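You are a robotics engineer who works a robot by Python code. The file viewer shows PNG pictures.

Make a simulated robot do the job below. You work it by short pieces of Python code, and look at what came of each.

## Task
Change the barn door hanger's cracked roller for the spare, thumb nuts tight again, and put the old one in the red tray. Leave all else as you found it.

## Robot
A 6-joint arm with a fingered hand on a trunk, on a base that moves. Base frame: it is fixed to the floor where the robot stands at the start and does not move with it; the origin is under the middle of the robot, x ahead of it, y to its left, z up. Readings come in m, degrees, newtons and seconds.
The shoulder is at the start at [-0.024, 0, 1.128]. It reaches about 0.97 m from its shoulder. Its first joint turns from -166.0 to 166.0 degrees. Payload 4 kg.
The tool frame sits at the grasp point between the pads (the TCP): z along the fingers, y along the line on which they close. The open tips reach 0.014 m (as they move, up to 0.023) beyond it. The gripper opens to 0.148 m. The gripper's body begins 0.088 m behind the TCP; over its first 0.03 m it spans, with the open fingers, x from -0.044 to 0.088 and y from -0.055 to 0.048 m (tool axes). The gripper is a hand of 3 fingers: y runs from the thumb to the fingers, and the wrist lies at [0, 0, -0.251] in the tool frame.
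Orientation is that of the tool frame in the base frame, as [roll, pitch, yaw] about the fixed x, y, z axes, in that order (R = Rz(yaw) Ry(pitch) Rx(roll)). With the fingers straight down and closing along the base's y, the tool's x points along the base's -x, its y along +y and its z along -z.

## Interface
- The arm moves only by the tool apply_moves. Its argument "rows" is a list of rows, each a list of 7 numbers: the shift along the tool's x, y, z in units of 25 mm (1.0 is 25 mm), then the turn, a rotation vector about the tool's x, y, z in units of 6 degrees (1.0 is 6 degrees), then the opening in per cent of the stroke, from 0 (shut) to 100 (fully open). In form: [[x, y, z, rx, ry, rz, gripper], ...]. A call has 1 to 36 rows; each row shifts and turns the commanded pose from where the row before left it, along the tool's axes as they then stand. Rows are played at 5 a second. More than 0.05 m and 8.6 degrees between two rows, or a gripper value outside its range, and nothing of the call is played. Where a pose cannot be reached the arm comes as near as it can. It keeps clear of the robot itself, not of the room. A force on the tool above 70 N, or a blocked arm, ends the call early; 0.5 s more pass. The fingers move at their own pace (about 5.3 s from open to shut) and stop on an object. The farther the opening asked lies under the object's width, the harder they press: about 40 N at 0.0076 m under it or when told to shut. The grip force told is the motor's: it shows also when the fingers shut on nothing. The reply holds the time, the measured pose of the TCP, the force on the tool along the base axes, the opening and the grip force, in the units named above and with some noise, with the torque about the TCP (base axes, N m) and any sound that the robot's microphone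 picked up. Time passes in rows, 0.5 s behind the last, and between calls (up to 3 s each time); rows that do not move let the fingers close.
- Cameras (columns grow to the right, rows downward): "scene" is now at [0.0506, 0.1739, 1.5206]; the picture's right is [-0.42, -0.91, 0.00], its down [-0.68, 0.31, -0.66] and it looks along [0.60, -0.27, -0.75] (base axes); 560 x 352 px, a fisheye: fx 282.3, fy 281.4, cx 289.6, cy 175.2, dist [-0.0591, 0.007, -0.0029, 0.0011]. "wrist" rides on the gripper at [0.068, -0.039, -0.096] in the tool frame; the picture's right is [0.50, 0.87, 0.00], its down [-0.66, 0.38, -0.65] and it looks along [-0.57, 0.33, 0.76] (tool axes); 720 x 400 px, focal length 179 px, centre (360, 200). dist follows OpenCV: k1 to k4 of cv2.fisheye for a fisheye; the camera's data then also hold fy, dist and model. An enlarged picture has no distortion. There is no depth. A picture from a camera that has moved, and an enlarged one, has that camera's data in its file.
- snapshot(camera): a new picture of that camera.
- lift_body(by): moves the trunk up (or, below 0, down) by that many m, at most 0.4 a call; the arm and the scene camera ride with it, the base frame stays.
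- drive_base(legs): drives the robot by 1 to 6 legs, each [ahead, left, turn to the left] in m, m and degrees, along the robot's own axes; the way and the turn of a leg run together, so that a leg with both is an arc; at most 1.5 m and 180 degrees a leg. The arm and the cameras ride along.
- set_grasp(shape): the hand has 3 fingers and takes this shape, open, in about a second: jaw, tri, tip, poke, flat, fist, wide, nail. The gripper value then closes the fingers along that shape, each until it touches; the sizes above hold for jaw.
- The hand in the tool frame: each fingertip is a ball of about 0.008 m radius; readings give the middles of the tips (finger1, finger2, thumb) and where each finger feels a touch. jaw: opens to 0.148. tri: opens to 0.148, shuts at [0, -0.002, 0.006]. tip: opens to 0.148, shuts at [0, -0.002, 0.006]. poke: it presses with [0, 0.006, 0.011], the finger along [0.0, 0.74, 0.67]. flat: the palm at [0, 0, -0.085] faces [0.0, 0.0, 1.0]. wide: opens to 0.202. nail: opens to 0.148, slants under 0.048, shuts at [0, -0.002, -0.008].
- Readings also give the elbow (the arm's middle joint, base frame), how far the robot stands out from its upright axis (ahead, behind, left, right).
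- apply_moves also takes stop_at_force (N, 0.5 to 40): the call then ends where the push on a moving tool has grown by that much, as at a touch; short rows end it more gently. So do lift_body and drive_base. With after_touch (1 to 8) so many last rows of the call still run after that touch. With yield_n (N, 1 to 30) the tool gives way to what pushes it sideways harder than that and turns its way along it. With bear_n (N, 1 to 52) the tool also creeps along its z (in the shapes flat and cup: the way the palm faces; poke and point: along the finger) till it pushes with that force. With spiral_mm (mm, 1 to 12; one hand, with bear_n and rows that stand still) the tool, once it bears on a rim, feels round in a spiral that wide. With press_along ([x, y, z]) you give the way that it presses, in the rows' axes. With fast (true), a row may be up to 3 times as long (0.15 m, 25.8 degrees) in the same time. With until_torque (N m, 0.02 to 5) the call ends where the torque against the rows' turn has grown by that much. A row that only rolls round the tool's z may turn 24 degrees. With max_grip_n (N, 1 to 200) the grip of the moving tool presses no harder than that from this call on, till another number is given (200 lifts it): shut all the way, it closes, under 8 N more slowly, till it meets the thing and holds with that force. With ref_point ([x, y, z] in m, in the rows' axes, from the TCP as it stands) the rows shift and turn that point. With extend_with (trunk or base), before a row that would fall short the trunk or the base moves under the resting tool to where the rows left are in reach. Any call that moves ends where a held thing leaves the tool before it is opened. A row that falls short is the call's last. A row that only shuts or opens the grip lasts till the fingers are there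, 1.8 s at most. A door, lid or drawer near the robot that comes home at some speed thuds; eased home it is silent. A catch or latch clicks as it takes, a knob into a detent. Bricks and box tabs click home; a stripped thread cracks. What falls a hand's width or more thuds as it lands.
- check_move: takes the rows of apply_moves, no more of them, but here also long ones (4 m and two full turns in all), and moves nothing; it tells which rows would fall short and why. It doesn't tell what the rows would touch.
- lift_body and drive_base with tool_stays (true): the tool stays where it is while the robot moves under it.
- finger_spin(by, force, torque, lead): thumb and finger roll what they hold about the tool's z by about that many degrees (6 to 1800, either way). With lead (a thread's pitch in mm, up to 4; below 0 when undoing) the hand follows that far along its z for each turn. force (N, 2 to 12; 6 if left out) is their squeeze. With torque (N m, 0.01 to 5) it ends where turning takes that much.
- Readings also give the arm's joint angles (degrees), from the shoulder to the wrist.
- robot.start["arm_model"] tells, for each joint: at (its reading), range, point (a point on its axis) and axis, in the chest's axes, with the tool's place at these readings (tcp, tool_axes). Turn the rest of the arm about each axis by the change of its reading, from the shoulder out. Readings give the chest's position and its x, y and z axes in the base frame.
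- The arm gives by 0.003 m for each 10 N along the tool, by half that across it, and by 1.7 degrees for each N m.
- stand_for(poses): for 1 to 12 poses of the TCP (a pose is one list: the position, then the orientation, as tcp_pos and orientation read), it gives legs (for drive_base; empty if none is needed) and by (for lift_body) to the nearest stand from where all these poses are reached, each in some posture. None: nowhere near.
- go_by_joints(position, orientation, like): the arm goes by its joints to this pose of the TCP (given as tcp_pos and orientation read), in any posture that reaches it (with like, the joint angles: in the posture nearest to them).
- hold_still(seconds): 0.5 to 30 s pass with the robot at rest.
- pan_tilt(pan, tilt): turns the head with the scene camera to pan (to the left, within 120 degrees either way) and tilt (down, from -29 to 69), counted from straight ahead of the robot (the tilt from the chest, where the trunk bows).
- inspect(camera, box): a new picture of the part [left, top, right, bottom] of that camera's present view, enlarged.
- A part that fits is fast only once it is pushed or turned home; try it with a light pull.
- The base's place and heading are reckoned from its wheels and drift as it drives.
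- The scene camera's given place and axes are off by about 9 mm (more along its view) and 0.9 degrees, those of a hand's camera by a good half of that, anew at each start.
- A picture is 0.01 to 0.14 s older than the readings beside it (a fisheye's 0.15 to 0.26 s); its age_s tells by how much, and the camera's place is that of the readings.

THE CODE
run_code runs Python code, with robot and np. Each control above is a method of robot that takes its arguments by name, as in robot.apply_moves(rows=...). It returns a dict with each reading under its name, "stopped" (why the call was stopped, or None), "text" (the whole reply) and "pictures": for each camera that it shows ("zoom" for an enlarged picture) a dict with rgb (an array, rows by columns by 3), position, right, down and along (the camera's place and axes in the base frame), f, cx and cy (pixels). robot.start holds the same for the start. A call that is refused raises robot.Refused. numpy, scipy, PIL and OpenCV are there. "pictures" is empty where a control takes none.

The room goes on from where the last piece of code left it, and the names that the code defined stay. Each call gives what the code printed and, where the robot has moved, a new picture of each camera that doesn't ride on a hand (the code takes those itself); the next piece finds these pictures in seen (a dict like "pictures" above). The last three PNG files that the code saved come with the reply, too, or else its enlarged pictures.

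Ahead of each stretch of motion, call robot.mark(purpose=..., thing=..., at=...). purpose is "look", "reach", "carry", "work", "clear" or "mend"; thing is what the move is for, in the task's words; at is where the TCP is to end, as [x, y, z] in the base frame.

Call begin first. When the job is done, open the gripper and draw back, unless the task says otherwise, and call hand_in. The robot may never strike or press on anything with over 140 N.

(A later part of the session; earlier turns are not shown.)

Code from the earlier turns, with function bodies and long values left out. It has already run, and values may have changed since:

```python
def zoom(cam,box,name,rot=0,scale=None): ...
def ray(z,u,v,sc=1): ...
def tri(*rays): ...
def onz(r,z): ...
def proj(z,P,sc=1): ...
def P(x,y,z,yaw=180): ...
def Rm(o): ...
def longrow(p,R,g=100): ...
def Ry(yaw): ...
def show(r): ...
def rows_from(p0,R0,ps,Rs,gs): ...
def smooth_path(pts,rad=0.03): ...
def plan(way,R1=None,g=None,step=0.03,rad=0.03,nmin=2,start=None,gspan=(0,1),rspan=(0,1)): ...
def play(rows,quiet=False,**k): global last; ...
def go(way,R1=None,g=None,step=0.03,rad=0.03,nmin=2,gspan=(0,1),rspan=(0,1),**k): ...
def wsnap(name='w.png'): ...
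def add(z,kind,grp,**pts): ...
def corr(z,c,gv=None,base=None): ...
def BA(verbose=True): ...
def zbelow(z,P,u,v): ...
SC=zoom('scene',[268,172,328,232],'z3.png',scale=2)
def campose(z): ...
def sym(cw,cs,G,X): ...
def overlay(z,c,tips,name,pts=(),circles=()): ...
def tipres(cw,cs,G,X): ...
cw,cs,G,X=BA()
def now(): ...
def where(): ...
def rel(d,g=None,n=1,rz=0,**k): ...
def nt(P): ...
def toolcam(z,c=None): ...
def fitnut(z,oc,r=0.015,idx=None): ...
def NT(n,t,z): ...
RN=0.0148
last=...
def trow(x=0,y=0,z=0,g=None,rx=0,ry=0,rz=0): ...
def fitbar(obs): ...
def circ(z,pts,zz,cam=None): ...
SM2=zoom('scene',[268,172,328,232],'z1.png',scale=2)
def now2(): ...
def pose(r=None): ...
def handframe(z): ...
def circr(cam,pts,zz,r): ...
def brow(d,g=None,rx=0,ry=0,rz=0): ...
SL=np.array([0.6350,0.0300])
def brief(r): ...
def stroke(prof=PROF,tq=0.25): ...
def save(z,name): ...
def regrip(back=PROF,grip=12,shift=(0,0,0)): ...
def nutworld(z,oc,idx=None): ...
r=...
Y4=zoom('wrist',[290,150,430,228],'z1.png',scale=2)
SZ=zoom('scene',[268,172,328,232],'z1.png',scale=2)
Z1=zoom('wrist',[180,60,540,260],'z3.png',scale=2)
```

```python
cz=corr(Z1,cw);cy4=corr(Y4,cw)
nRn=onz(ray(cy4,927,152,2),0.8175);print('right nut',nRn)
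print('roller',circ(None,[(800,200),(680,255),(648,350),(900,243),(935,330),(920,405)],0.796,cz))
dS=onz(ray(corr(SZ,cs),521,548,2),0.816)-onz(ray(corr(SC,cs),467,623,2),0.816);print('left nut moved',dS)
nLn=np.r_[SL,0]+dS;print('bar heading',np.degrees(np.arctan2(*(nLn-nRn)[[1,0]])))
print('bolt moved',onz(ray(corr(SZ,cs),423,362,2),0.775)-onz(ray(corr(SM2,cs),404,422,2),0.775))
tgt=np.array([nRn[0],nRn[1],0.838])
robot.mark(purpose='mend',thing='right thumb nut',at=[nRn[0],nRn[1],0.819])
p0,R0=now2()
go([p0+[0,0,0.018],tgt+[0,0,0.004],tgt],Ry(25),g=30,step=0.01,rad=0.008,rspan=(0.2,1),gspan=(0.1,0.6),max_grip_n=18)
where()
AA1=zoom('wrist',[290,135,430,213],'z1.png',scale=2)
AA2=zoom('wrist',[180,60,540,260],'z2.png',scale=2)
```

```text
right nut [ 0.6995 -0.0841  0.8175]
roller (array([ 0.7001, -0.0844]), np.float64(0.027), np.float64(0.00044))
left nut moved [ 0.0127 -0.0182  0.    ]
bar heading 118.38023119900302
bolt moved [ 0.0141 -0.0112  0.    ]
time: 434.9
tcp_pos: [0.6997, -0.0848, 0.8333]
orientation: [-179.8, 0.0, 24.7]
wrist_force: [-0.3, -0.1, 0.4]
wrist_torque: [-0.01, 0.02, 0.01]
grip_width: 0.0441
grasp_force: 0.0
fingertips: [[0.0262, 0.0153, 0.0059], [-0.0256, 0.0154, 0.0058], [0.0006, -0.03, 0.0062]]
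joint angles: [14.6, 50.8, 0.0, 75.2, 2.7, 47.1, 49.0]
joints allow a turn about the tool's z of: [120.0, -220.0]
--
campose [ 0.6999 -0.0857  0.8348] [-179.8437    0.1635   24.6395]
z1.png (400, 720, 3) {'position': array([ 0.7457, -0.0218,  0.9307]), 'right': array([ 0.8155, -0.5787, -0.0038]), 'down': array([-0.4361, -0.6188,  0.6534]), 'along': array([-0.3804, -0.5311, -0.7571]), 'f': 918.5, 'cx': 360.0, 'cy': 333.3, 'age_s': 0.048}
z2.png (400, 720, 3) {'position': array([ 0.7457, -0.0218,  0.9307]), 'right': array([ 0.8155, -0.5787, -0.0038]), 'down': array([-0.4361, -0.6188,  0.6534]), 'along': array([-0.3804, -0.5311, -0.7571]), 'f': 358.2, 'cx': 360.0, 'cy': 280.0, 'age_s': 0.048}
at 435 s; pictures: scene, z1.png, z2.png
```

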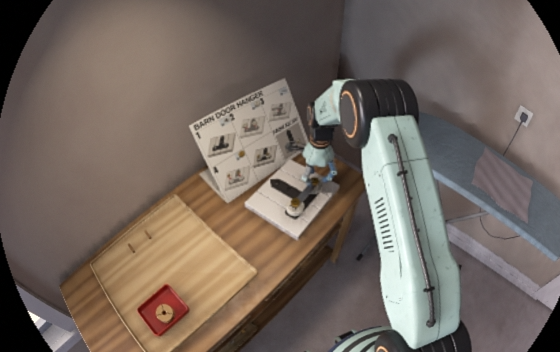

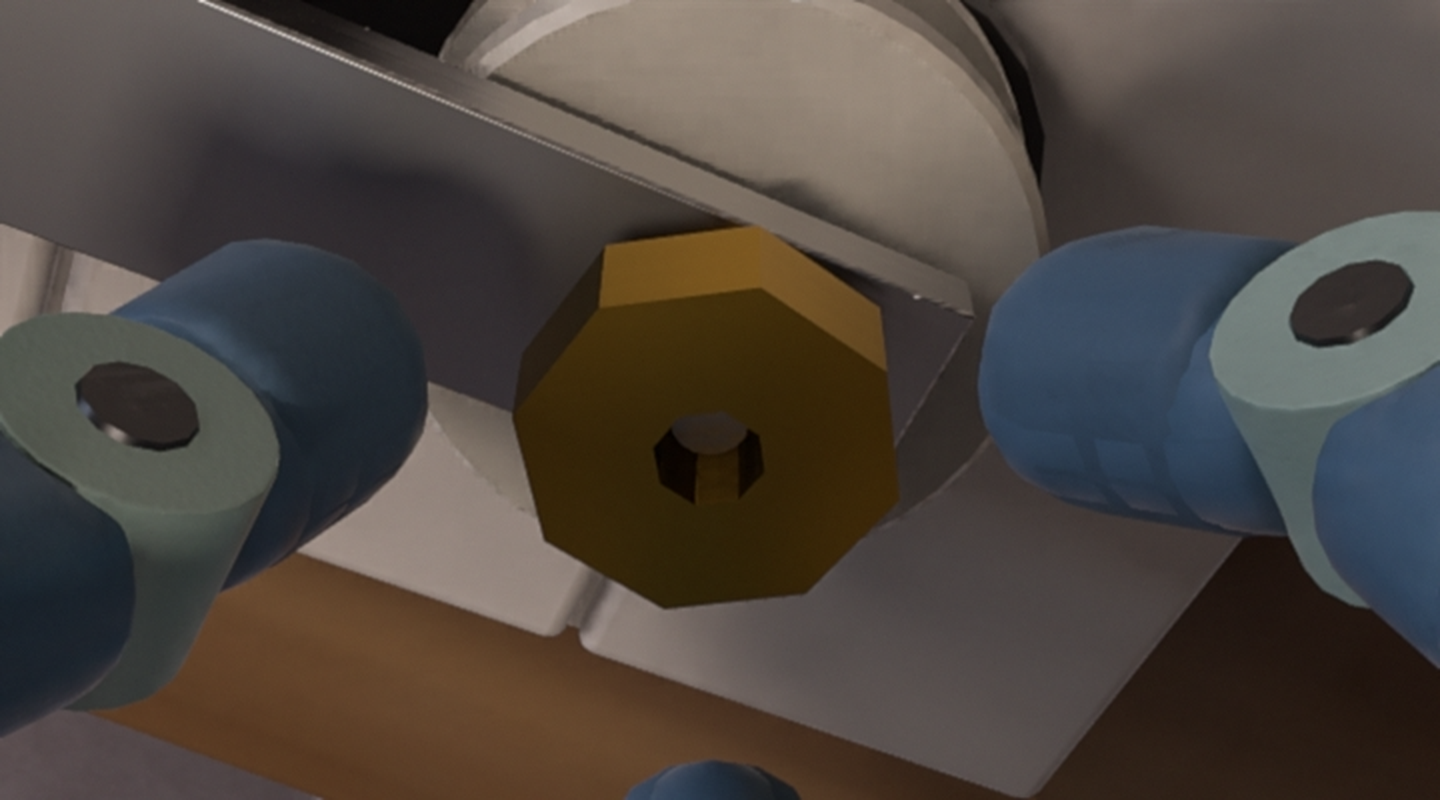

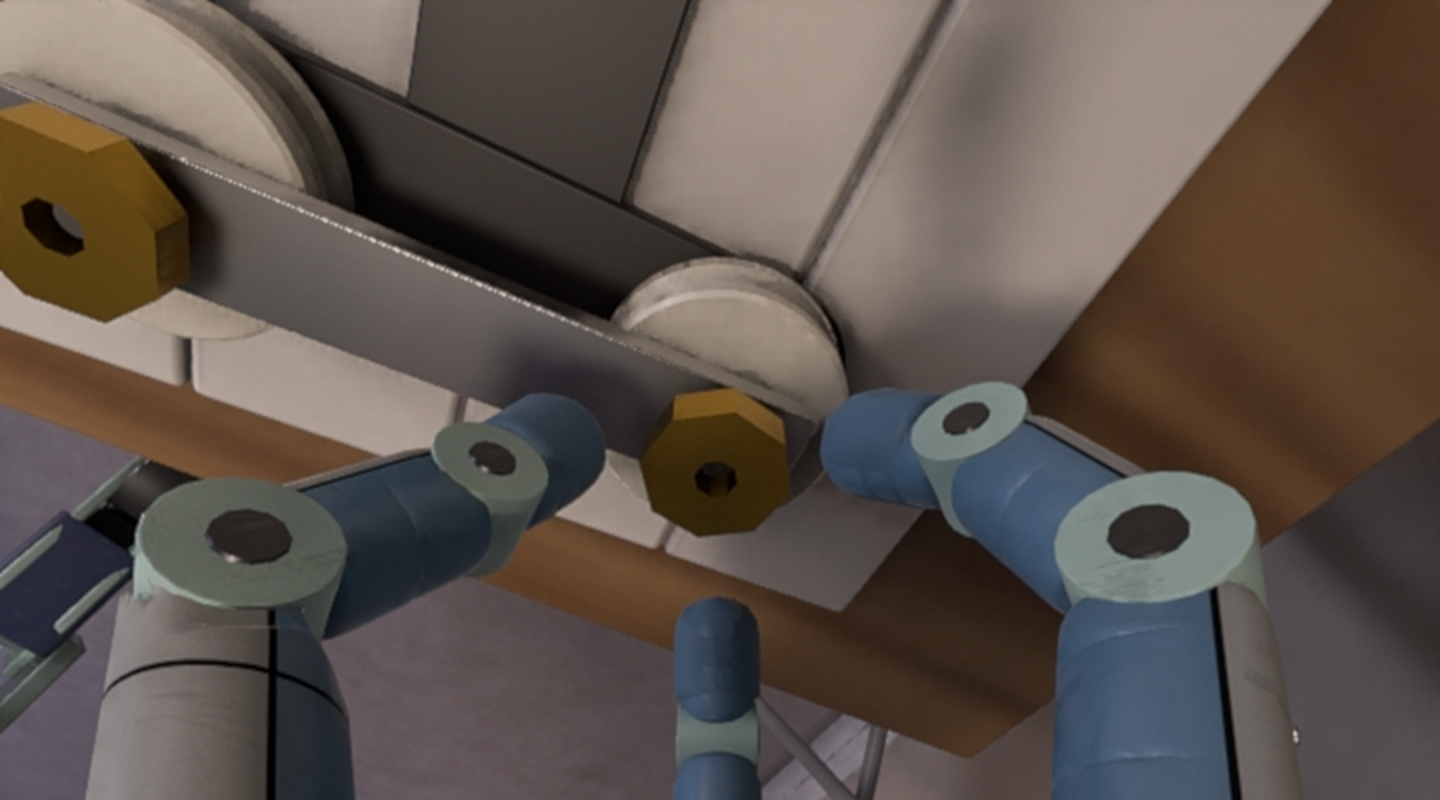

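```python
oc=[(760,287),(886,370),(899,500),(807,594),(665,609),(545,540),(514,415),(599,307)]
x=fitnut(AA1,oc,r=RN);nutworld(AA1,oc)
da=(np.degrees(x[3])-23+22.5)%45-22.5
dx,dy,dz=x[:3]-[0,-0.0002,0.0015];print(dx,dy,dz,da)
r=play([trow(dx,dy,dz*.24,rz=da*.5),trow(0,0,dz*.32,rz=da*.5),trow(0,0,dz*.27),trow(0,0,dz*.17)],stop_at_force=3)
where()
AB1=zoom('wrist',[290,150,430,228],'z1.png',scale=2)
if not r['stopped'] and 'touch' not in r['text']:
    r=play([trow(g=0),trow(g=0),trow(g=0),trow(g=0)],max_grip_n=17)
    AB2=zoom('wrist',[290,150,430,228],'z2.png',scale=2)
```

```text
nut top in tool [ 0.0019 -0.0008  0.0168] ang 29.5 tilt [-1.1545  0.0907] rms 0.6
nut top in tool [ 0.0019 -0.0008  0.0168] ang 29.5 tilt [-1.1545  0.0907] rms 0.6
  world [ 0.7012 -0.0842  0.8179] angle 40.1
0.0018551130143093474 -0.0006040970002633413 0.015337475091368439 6.521387346057125
time: 436.1
tcp_pos: [0.7012, -0.0835, 0.8191]
orientation: [-179.7, 0.1, 18.6]
wrist_force: [0.8, -0.5, 1.7]
wrist_torque: [0.03, 0.0, 0.0]
grip_width: 0.0444
grasp_force: 0.1
fingertips: [[0.0262, 0.0153, 0.0059], [-0.0256, 0.0154, 0.0058], [0.0006, -0.03, 0.0062]]
touch: [-, -, [0.0007, -0.0332, 0.0147]]
joint angles: [14.3, 52.6, 0.0, 74.4, 2.8, 46.1, 55.1]
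joints allow a turn about the tool's z of: [110.0, -220.0]
--
campose [ 0.7007 -0.0824  0.8195] [-179.8131    0.1946   18.547 ]
z1.png (400, 720, 3) {'position': array([ 0.7531, -0.0237,  0.9154]), 'right': array([ 0.7495, -0.662 , -0.0045]), 'down': array([-0.4989, -0.5693,  0.6535]), 'along': array([-0.4352, -0.4875, -0.7569]), 'f': 918.5, 'cx': 360.0, 'cy': 256.4, 'age_s': 0.047}
at 436 s; pictures: scene, z1.png
```

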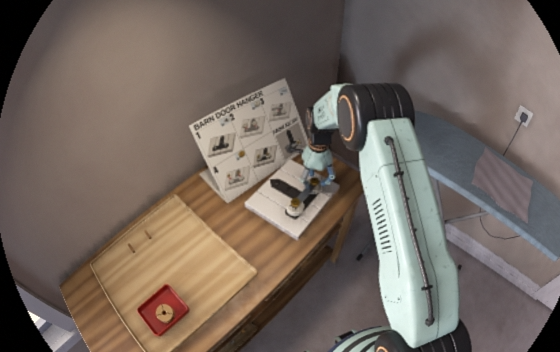

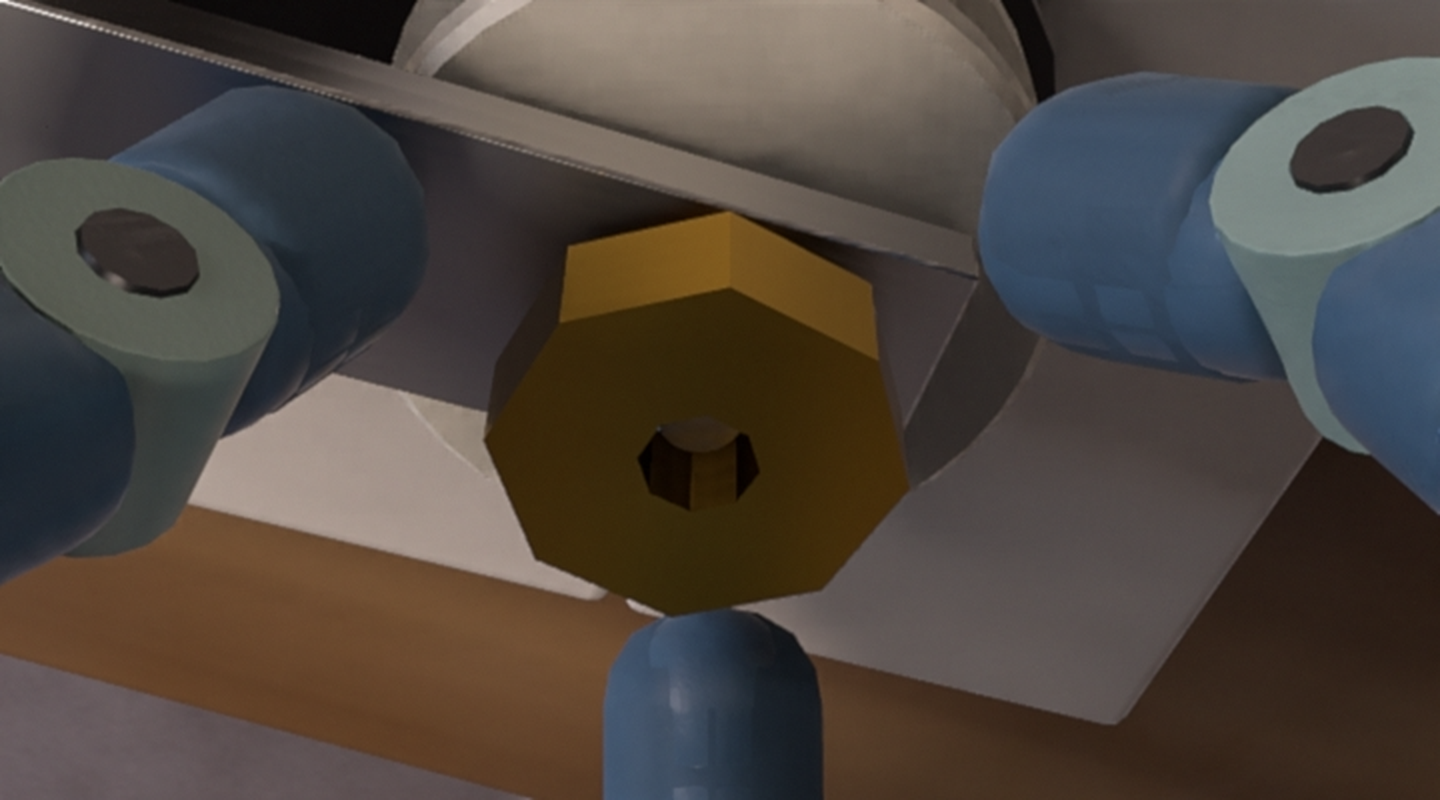

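```python
r=play([trow(-0.0002,-0.0003,-0.0007,g=30),trow(g=0),trow(g=0),trow(g=0)],max_grip_n=17)
AB2=zoom('wrist',[290,150,430,228],'z1.png',scale=2)
if last['grip_width']>0.02:
    robot.mark(purpose='work',thing='right thumb nut',at=[0.701,-0.0835,0.8195])
    r=stroke([5]*14,tq=0.18);show(r)
    AB3=zoom('wrist',[290,150,430,228],'z2.png',scale=2)
```

```text
time: 437.9
tcp_pos: [0.7011, -0.0831, 0.8188]
orientation: [-179.7, 0.0, 18.6]
wrist_force: [0.8, 2.1, 0.9]
mean force: [0.93, 1.07, 0.03]
wrist_torque: [0.04, -0.07, 0.06]
grip_width: 0.0254
grasp_force: 16.8
fingertips: [[0.0176, 0.0096, 0.0065], [-0.017, 0.0096, 0.0048], [0.0003, -0.0177, 0.0053]]
touch: [[0.0142, 0.0075, 0.0072], [-0.0124, 0.0074, 0.0051], [-0.0004, -0.0129, 0.0051]]
joint angles: [14.3, 52.4, 0.0, 74.8, 2.9, 45.7, 55.0]
joints allow a turn about the tool's z of: [110.0, -220.0]
--
z1.png (400, 720, 3) {'position': array([ 0.7521, -0.0241,  0.9164]), 'right': array([ 0.7517, -0.6595, -0.0042]), 'down': array([-0.4977, -0.5714,  0.6525]), 'along': array([-0.4328, -0.4883, -0.7577]), 'f': 918.5, 'cx': 360.0, 'cy': 256.4, 'age_s': 0.03}
442.1 [0.7027, -0.084, 0.8189] [-179.9, 0.2, -51.6] F [5.3, 0.0, 0.4] T [-0.01, 0.02, 0.1] w 0.0245 16.9 j7 125.3 None []
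time: 442.1
tcp_pos: [0.7027, -0.084, 0.8189]
orientation: [-179.9, 0.2, -51.6]
wrist_force: [5.3, 0.0, 0.4]
wrist_torque: [-0.01, 0.02, 0.1]
grip_width: 0.0245
grasp_force: 16.9
fingertips: [[0.0171, 0.0088, 0.0045], [-0.0179, 0.0094, 0.0047], [0.0003, -0.0177, 0.0053]]
touch: [[0.0125, 0.008, 0.0062], [-0.0144, 0.0071, 0.0062], [-0.0009, -0.0134, 0.0057]]
joint angles: [14.3, 52.6, 0.0, 74.4, 2.8, 46.0, 125.3]
joints allow a turn about the tool's z of: [40.0, -290.0]
--
z2.png (400, 720, 3) {'position': array([ 0.7751, -0.1121,  0.9146]), 'right': array([-0.3691, -0.9294, -0.0022]), 'down': array([-0.7019,  0.2773,  0.6561]), 'along': array([-0.6092,  0.2437, -0.7546]), 'f': 918.5, 'cx': 360.0, 'cy': 256.4, 'age_s': 0.047}
at 442 s; pictures: scene, z1.png, z2.png
```

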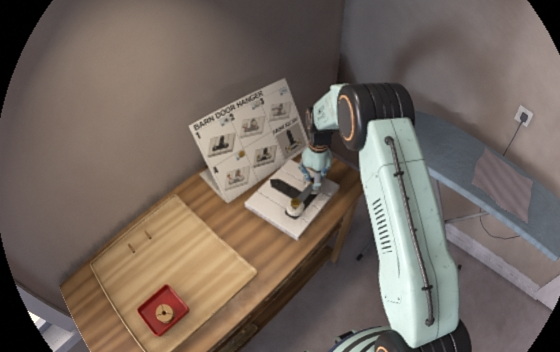

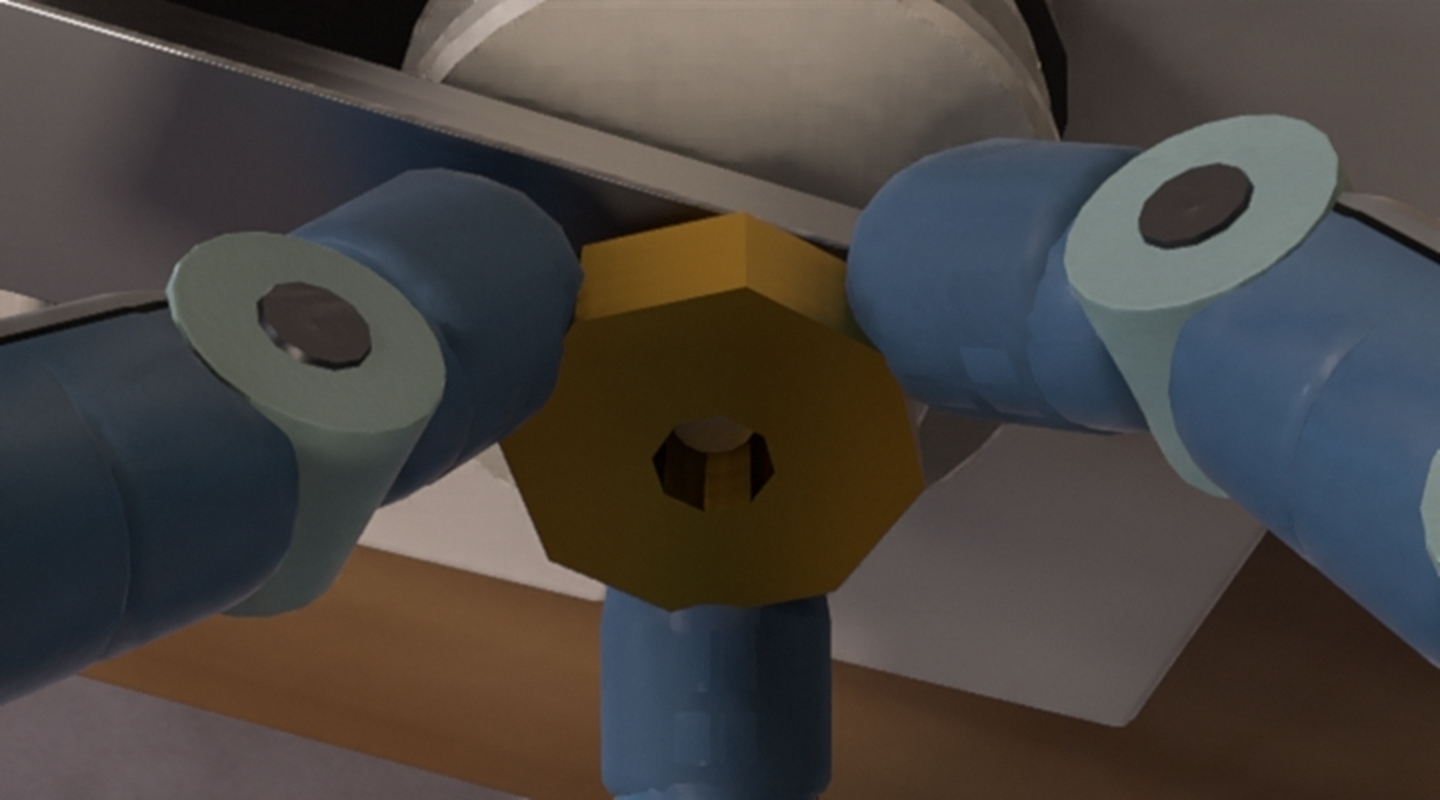

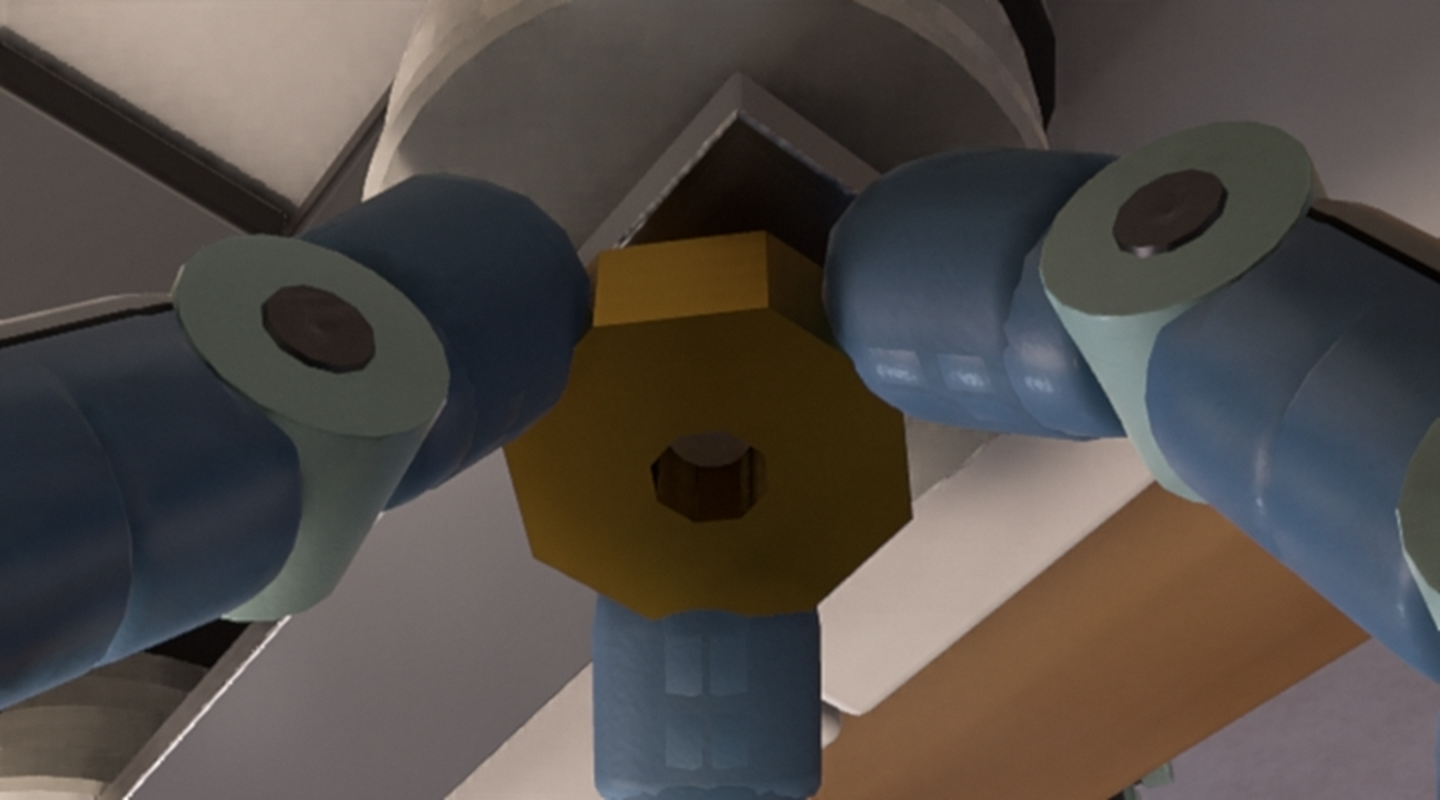

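```python
nutworld(AB3,[(769,307),(913,517),(815,612),(532,557),(593,326)],[0,2,3,5,7])
play([trow(g=27)],quiet=True)
r=play([trow(0,0,-0.0004,rz=4,g=27),trow(rz=4.5,g=27)])
where()
AC1=zoom('wrist',[290,150,430,228],'z1.png',scale=2)
SZ3=zoom('scene',[268,172,328,232],'z2.png',scale=2)
```

```text
nut top in tool [-0.0009  0.0009  0.0005] ang 30.2 tilt [0.0982 0.4818] rms 1.1
  world [ 0.7005 -0.0826  0.8184] angle 8.2
time: 445.0
tcp_pos: [0.701, -0.0818, 0.8196]
orientation: [180.0, 0.4, -60.2]
wrist_force: [-0.7, -0.1, -0.3]
wrist_torque: [-0.01, -0.01, 0.0]
grip_width: 0.0394
grasp_force: 0.0
fingertips: [[0.0245, 0.015, 0.0062], [-0.024, 0.014, 0.0058], [-0.0002, -0.0278, 0.0056]]
joint angles: [14.3, 52.4, 0.0, 74.7, 2.9, 46.0, 133.9]
joints allow a turn about the tool's z of: [30.0, -300.0]
--
campose [ 0.7004 -0.0806  0.8203] [179.9962   0.4986 -60.22  ]
z1.png (400, 720, 3) {'position': array([ 0.7687, -0.1208,  0.9157]), 'right': array([-0.5033, -0.8641, -0.0043]), 'down': array([-0.6519,  0.3765,  0.6582]), 'along': array([-0.5671,  0.3341, -0.7528]), 'f': 918.5, 'cx': 360.0, 'cy': 256.4, 'age_s': 0.02}
z2.png (560, 560, 3) {'position': array([0.1797, 0.244 , 1.5206]), 'right': array([-0.4182, -0.9084,  0.    ]), 'down': array([-0.6844,  0.3151, -0.6575]), 'along': array([ 0.5972, -0.2749, -0.7535]), 'f': 2089.1, 'cx': 215.7, 'cy': 76.2, 'age_s': 0.234}
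at 445 s; pictures: scene, z1.png, z2.png
```

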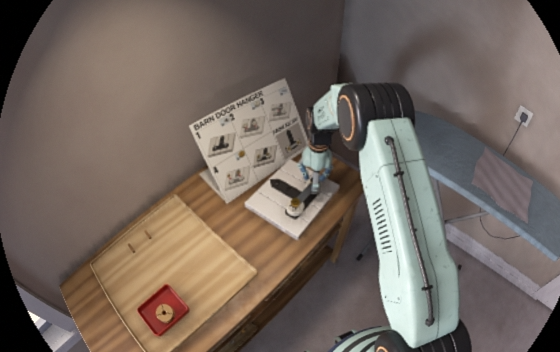

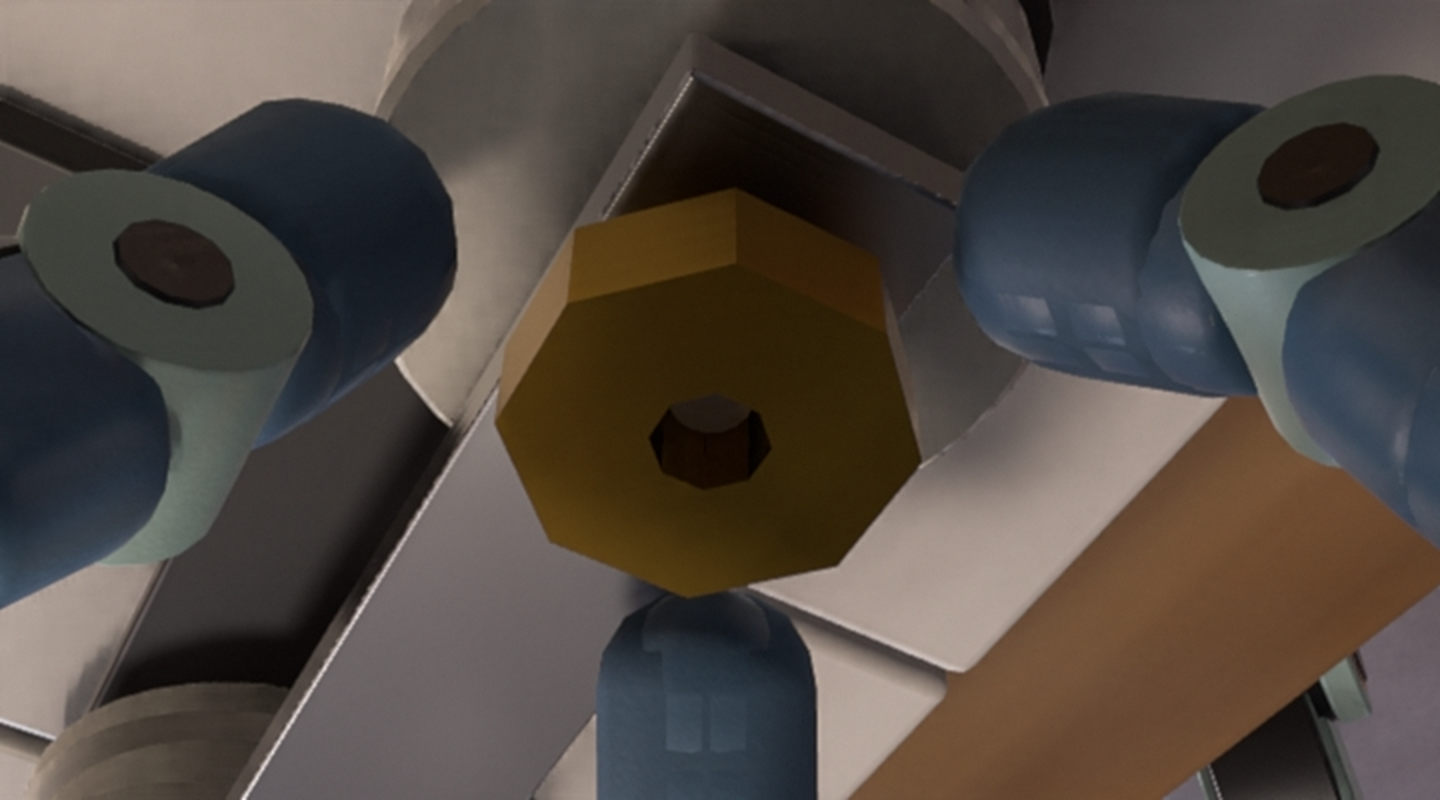

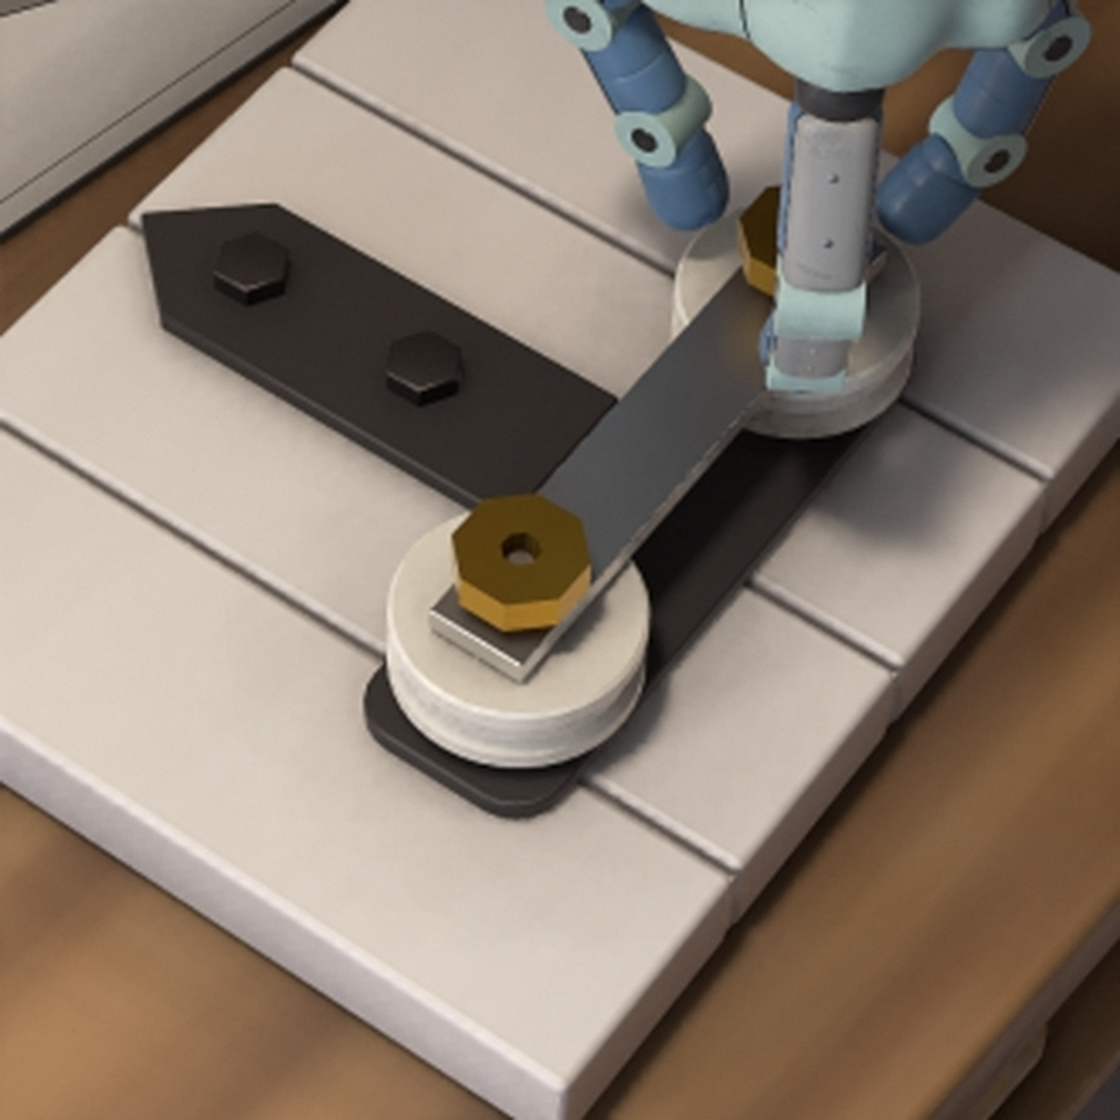

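```python
import inspect as _i
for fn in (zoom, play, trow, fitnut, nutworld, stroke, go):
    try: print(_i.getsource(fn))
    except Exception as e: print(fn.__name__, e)
AD0 = zoom('wrist',[290,150,430,228],'AD0')
oc=[(737,263),(887,333),(922,463),(839,565),(689,598),(549,542),(495,421),(568,303)]
print(fitnut(AC1,oc,r=RN))
print(nutworld(AC1,oc,None))
print(last['text'])
```

```text
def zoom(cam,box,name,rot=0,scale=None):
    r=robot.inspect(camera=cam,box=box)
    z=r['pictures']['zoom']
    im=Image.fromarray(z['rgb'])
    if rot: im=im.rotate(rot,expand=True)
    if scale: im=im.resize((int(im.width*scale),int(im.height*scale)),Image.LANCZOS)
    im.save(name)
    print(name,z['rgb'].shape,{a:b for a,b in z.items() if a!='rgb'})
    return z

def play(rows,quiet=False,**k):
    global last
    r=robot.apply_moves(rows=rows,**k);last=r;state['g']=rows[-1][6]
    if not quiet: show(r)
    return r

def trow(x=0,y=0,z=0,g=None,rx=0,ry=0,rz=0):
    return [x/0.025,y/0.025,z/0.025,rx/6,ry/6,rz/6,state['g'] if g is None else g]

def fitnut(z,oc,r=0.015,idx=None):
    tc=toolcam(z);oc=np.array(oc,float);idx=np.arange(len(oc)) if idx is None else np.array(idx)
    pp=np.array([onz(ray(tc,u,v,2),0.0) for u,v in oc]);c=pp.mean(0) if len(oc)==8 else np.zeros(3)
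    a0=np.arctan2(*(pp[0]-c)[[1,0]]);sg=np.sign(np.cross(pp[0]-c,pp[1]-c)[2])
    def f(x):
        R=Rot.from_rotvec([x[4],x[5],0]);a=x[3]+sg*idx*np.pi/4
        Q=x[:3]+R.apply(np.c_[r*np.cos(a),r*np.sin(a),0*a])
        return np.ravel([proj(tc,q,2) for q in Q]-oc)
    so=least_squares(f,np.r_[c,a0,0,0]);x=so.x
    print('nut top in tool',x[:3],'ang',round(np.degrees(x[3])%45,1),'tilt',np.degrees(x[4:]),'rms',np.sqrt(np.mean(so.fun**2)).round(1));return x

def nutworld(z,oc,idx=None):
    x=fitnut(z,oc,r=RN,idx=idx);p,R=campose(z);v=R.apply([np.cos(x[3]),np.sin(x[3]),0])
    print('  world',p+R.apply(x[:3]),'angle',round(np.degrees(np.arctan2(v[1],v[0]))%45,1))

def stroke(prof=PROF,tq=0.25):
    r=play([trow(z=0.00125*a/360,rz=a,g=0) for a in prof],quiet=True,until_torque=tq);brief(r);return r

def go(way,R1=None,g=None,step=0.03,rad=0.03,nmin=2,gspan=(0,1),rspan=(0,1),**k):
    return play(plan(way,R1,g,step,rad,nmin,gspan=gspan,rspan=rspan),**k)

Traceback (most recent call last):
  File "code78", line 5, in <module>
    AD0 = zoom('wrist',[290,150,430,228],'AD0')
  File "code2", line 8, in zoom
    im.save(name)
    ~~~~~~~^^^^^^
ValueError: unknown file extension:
at 445 s; pictures: 410_zoom.png
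```

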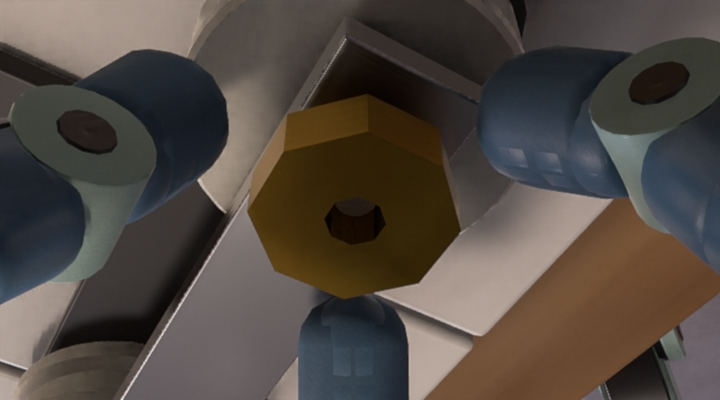

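```python
oc=[(737,263),(887,333),(922,463),(839,565),(689,598),(549,542),(495,421),(568,303)]
nutworld(AC1,oc,None)
print(last['text'])
```

```text
nut top in tool [ 0.0009 -0.0001  0.0019] ang 22.1 tilt [-0.1458  0.4663] rms 0.9
  world [ 0.7009 -0.0813  0.8184] angle 7.6
time: 445.0
tcp_pos: [0.701, -0.0818, 0.8196]
orientation: [180.0, 0.4, -60.2]
wrist_force: [-0.7, -0.1, -0.3]
wrist_torque: [-0.01, -0.01, 0.0]
grip_width: 0.0394
grasp_force: 0.0
shape: tip
fingertips: [[0.0245, 0.015, 0.0062], [-0.024, 0.014, 0.0058], [-0.0002, -0.0278, 0.0056]]
joint angles: [14.3, 52.4, 0.0, 74.7, 2.9, 46.0, 133.9]
elbow: [0.4365, -0.0115, 1.2851]
joints allow a turn about the tool's z of: [30.0, -300.0]
trunk travel left (down, up): [-0.277, 0.04]
robot x, y, heading: [0.1286, 0.0679, -0.2]
stands out: [0.669, 0.276, 0.357, 0.26]
chest position: [0.0756, 0.0702, 1.1332]
chest axes: [[0.9916, -0.0013, -0.1297], [0.0013, 1.0, 0.0], [0.1297, -0.0002, 0.9916]]
head pan, tilt: [-24.6, 48.9]
at 445 s; pictures: none, as the robot has not moved
```

```python
robot.mark(purpose='work',thing='right thumb nut',at=[0.7008,-0.0812,0.8195])
r=play([trow(x=0.0008,z=0.0003,g=24),trow(g=0),trow(g=0)],max_grip_n=26)
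AD1=zoom('wrist',[290,150,430,228],'AD1.png',scale=2)
```

```text
time: 446.6
tcp_pos: [0.6998, -0.084, 0.8183]
orientation: [180.0, 0.4, -60.2]
wrist_force: [-1.2, -0.1, -0.2]
mean force: [-0.76, -0.13, -0.28]
wrist_torque: [-0.02, -0.02, 0.03]
grip_width: 0.0313
grasp_force: 26.1
fingertips: [[0.0142, 0.0103, 0.0039], [-0.0164, 0.0102, 0.0049], [0.0005, -0.0198, 0.0042]]
touch: [[0.0114, 0.0073, 0.0042], [-0.0129, 0.0063, 0.0043], [-0.0002, -0.0143, 0.0044]]
joint angles: [14.4, 52.6, 0.0, 74.4, 2.9, 46.1, 133.7]
joints allow a turn about the tool's z of: [40.0, -300.0]
--
AD1.png (400, 720, 3) {'position': array([ 0.7689, -0.1246,  0.914 ]), 'right': array([-0.502 , -0.8648, -0.0034]), 'down': array([-0.6524,  0.3762,  0.6579]), 'along': array([-0.5678,  0.3325, -0.7531]), 'f': 918.5, 'cx': 360.0, 'cy': 256.4, 'age_s': 0.036}
at 447 s; pictures: scene, AD1.png
```

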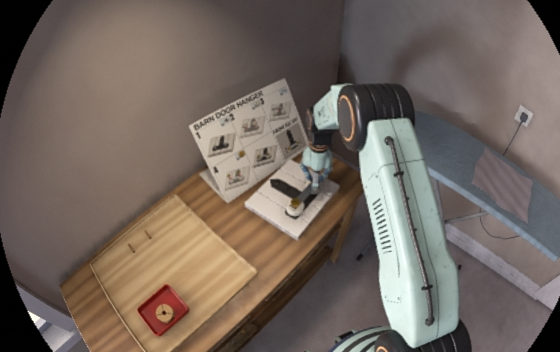

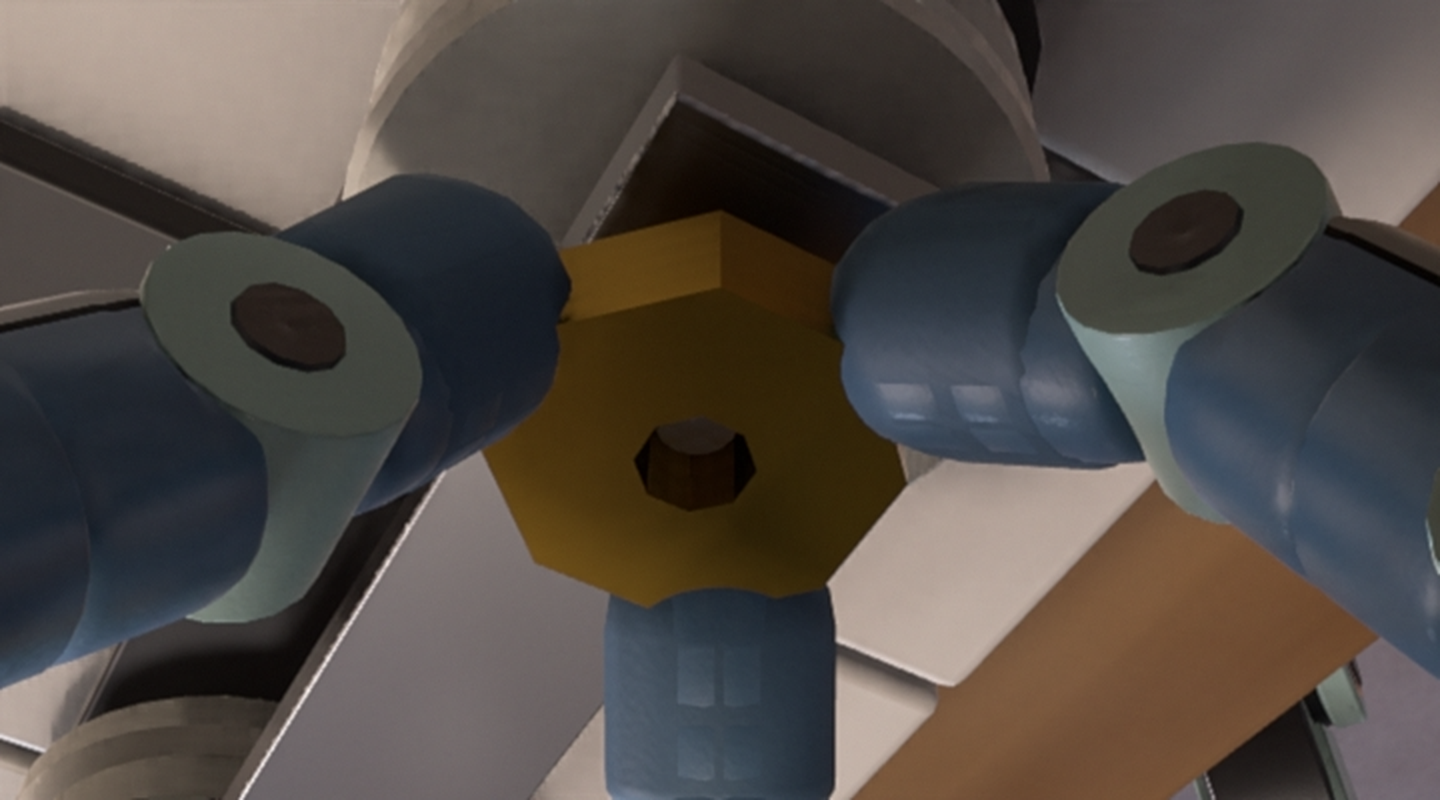

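```python
r=play([trow(rz=2.5,g=0)]*10,until_torque=0.4)
AD2=zoom('wrist',[290,150,430,228],'AD2.png',scale=2)
```

```text
time: 448.9
tcp_pos: [0.7012, -0.0844, 0.8181]
orientation: [179.8, 0.3, -84.6]
wrist_force: [-3.2, 1.0, 0.5]
wrist_torque: [-0.02, 0.02, 0.17]
grip_width: 0.0313
grasp_force: 25.7
fingertips: [[0.0161, 0.0097, 0.0037], [-0.0155, 0.0113, 0.004], [0.0005, -0.0198, 0.0042]]
touch: [[0.0132, 0.0063, 0.0043], [-0.0119, 0.007, 0.0032], [-0.0002, -0.0142, 0.0035]]
joint angles: [14.4, 52.6, 0.0, 74.5, 2.9, 46.0, 158.3]
joints allow a turn about the tool's z of: [10.0, -330.0]
--
AD2.png (400, 720, 3) {'position': array([ 0.7455, -0.1474,  0.9136]), 'right': array([-0.8153, -0.579 ,  0.0009]), 'down': array([-0.4352,  0.6138,  0.6588]), 'along': array([-0.3819,  0.5367, -0.7523]), 'f': 918.5, 'cx': 360.0, 'cy': 256.4, 'age_s': 0.046}
at 449 s; pictures: scene, AD2.png
```

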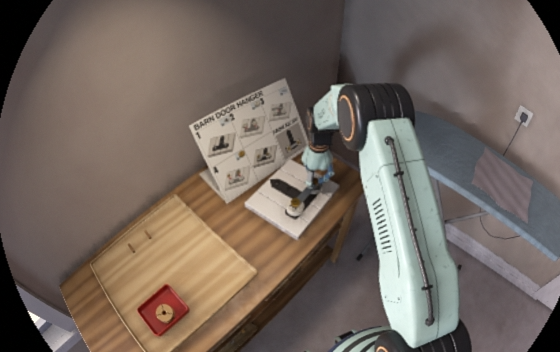

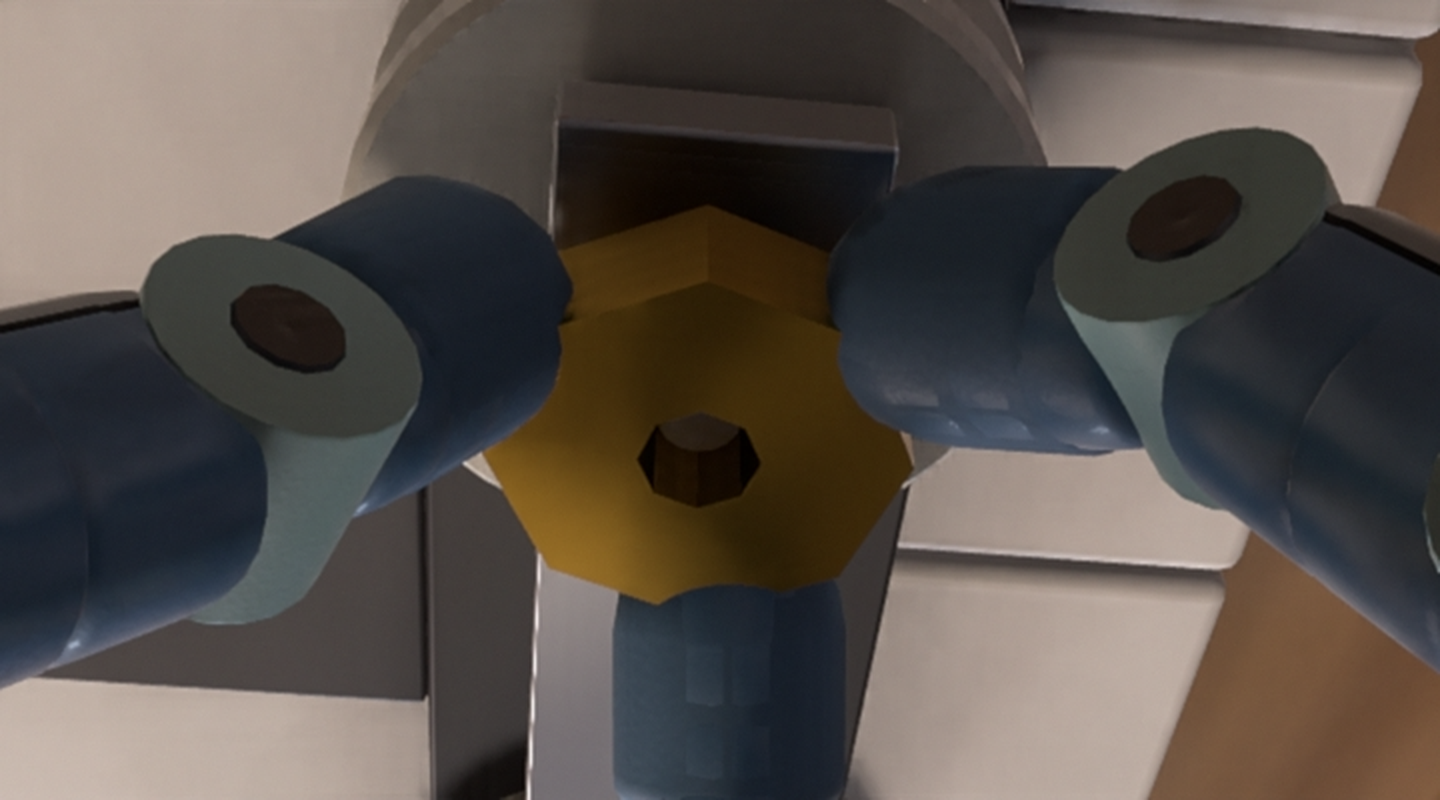

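```python
nutworld(AD1,[(722,289),(906,482),(827,586),(533,562)],[0,2,3,5])
nutworld(AD2,[(708,282),(913,467),(838,580),(545,567)],[0,2,3,5])
def wpt(z,u,v,h):
    d=z['along']+z['right']*(u/2-z['cx'])/z['f']+z['down']*(v/2-z['cy'])/z['f']
    return z['position']+d*(h-z['position'][2])/d[2]
for z,a,b in ((AD1,(678,97),(250,795)),(AD2,(556,122),(528,795))):
    A=wpt(z,*a,0.8085);B=wpt(z,*b,0.8085);print(A,B,np.degrees(np.arctan2(*(B-A)[[1,0]])))
```

```text
nut top in tool [-0.0002 -0.0007  0.0002] ang 22.3 tilt [1.1834 1.2829] rms 1.8
  world [ 0.701  -0.0841  0.8183] angle 7.6
nut top in tool [ 0.0002 -0.0008  0.0001] ang 18.4 tilt [0.4917 0.6176] rms 1.4
  world [ 0.7002 -0.083   0.8181] angle 31.9
[ 0.7211 -0.0934  0.8085] [ 0.6815 -0.0255  0.8085] 120.28797183572951
[ 0.72   -0.0935  0.8085] [ 0.6868 -0.0358  0.8085] 119.89959988428676
at 449 s; pictures: none, as the robot has not moved
```

```python
robot.mark(purpose='work',thing='right thumb nut',at=[0.7005,-0.0835,0.8185])
rows=[trow(g=27),trow(z=-0.0012,rz=-6,g=27),trow(rz=-19,g=27),trow(rz=-19,g=27),trow(z=0.0008,rz=-5,g=25),trow(g=0),trow(g=0)]
r=play(rows,max_grip_n=27)
AD3=zoom('wrist',[290,150,430,228],'AD3.png',scale=2)
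```

```text
time: 452.2
tcp_pos: [0.7028, -0.0838, 0.8208]
orientation: [179.9, 0.2, -36.1]
wrist_force: [-1.0, -0.3, 0.3]
mean force: [-0.65, -0.46, 0.01]
wrist_torque: [0.0, 0.03, 0.04]
grip_width: 0.023
grasp_force: 19.4
fingertips: [[0.017, 0.01, 0.0066], [-0.0178, 0.0113, 0.0058], [0.0005, -0.0187, 0.0061]]
touch: [[0.0121, 0.0074, 0.0066], [-0.0128, 0.007, 0.0058], [0.0, -0.0137, 0.006]]
joint angles: [14.3, 52.5, 0.0, 74.3, 2.5, 46.3, 110.1]
joints allow a turn about the tool's z of: [60.0, -280.0]
--
AD3.png (400, 720, 3) {'position': array([ 0.7796, -0.0924,  0.9153]), 'right': array([-0.1047, -0.9945, -0.0011]), 'down': array([-0.7492,  0.0781,  0.6577]), 'along': array([-0.654 ,  0.0696, -0.7532]), 'f': 918.5, 'cx': 360.0, 'cy': 256.4, 'age_s': 0.029}
at 452 s; pictures: scene, AD3.png
```

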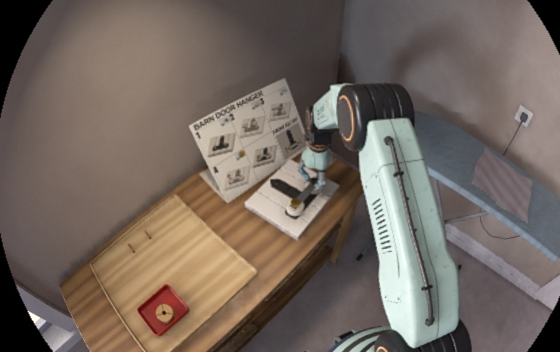

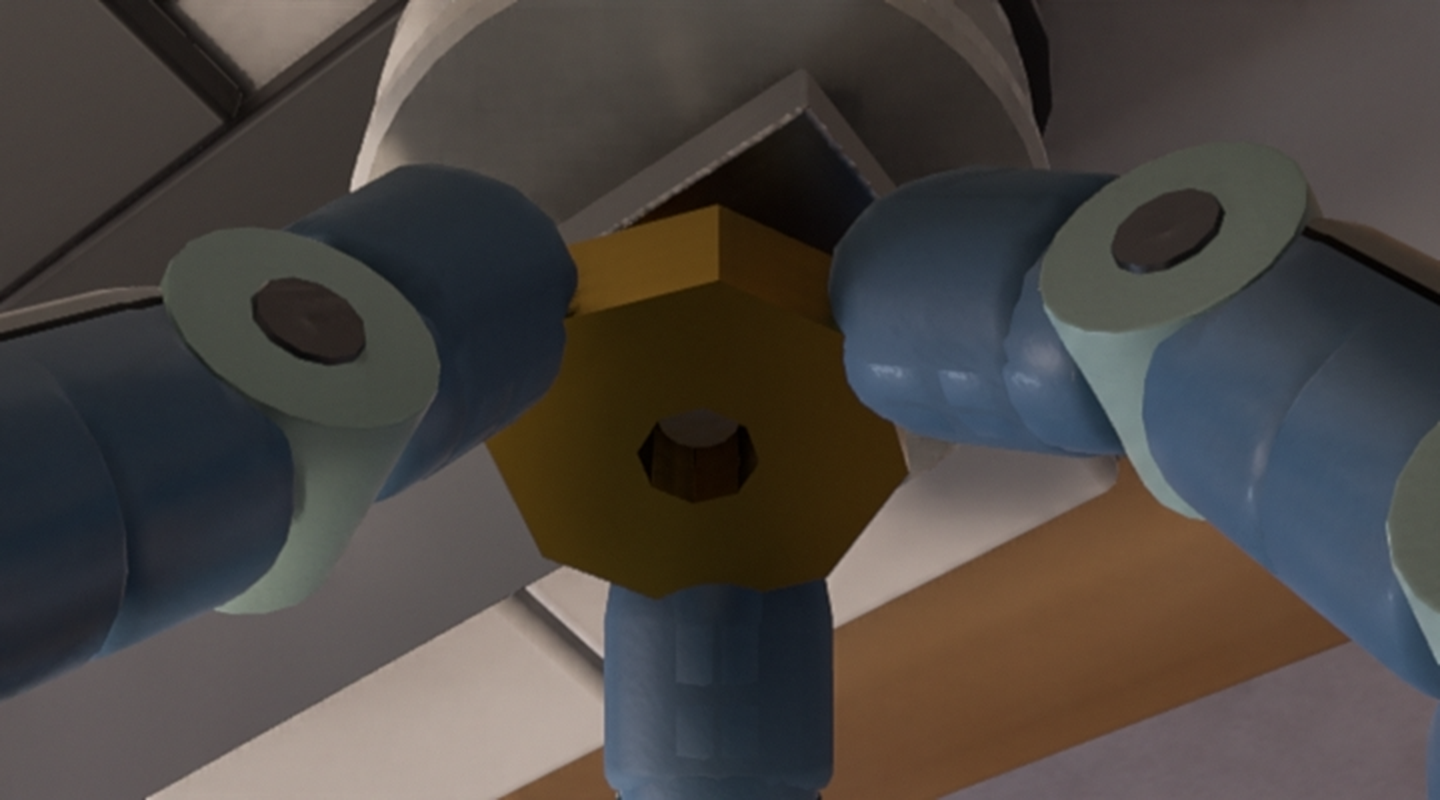

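```python
r=play([trow(g=0)]+[trow(rz=2.5,g=0)]*12,until_torque=0.38)
AD4=zoom('wrist',[290,150,430,228],'AD4.png',scale=2)
```

```text
time: 457.9
tcp_pos: [0.7043, -0.0861, 0.8214]
orientation: [-179.6, 0.0, -66.1]
wrist_force: [4.4, -8.0, -0.3]
wrist_torque: [0.03, -0.05, 0.03]
grip_width: 0.0182
grasp_force: 27.5
fingertips: [[0.0068, 0.0143, 0.002], [-0.0097, -0.0122, -0.0036], [-0.0002, -0.0102, 0.0022]]
touch: [[0.0026, 0.011, 0.0026], -, -]
joint angles: [14.6, 52.4, 0.0, 74.3, 2.9, 45.8, 139.5]
joints allow a turn about the tool's z of: [30.0, -310.0]
--
AD4.png (400, 720, 3) {'position': array([ 0.7666, -0.1338,  0.9171]), 'right': array([-0.589 , -0.8081, -0.0064]), 'down': array([-0.6152,  0.4432,  0.652 ]), 'along': array([-0.524 ,  0.388 , -0.7582]), 'f': 918.5, 'cx': 360.0, 'cy': 256.4, 'age_s': 0.045}
at 458 s; pictures: scene, AD4.png
```

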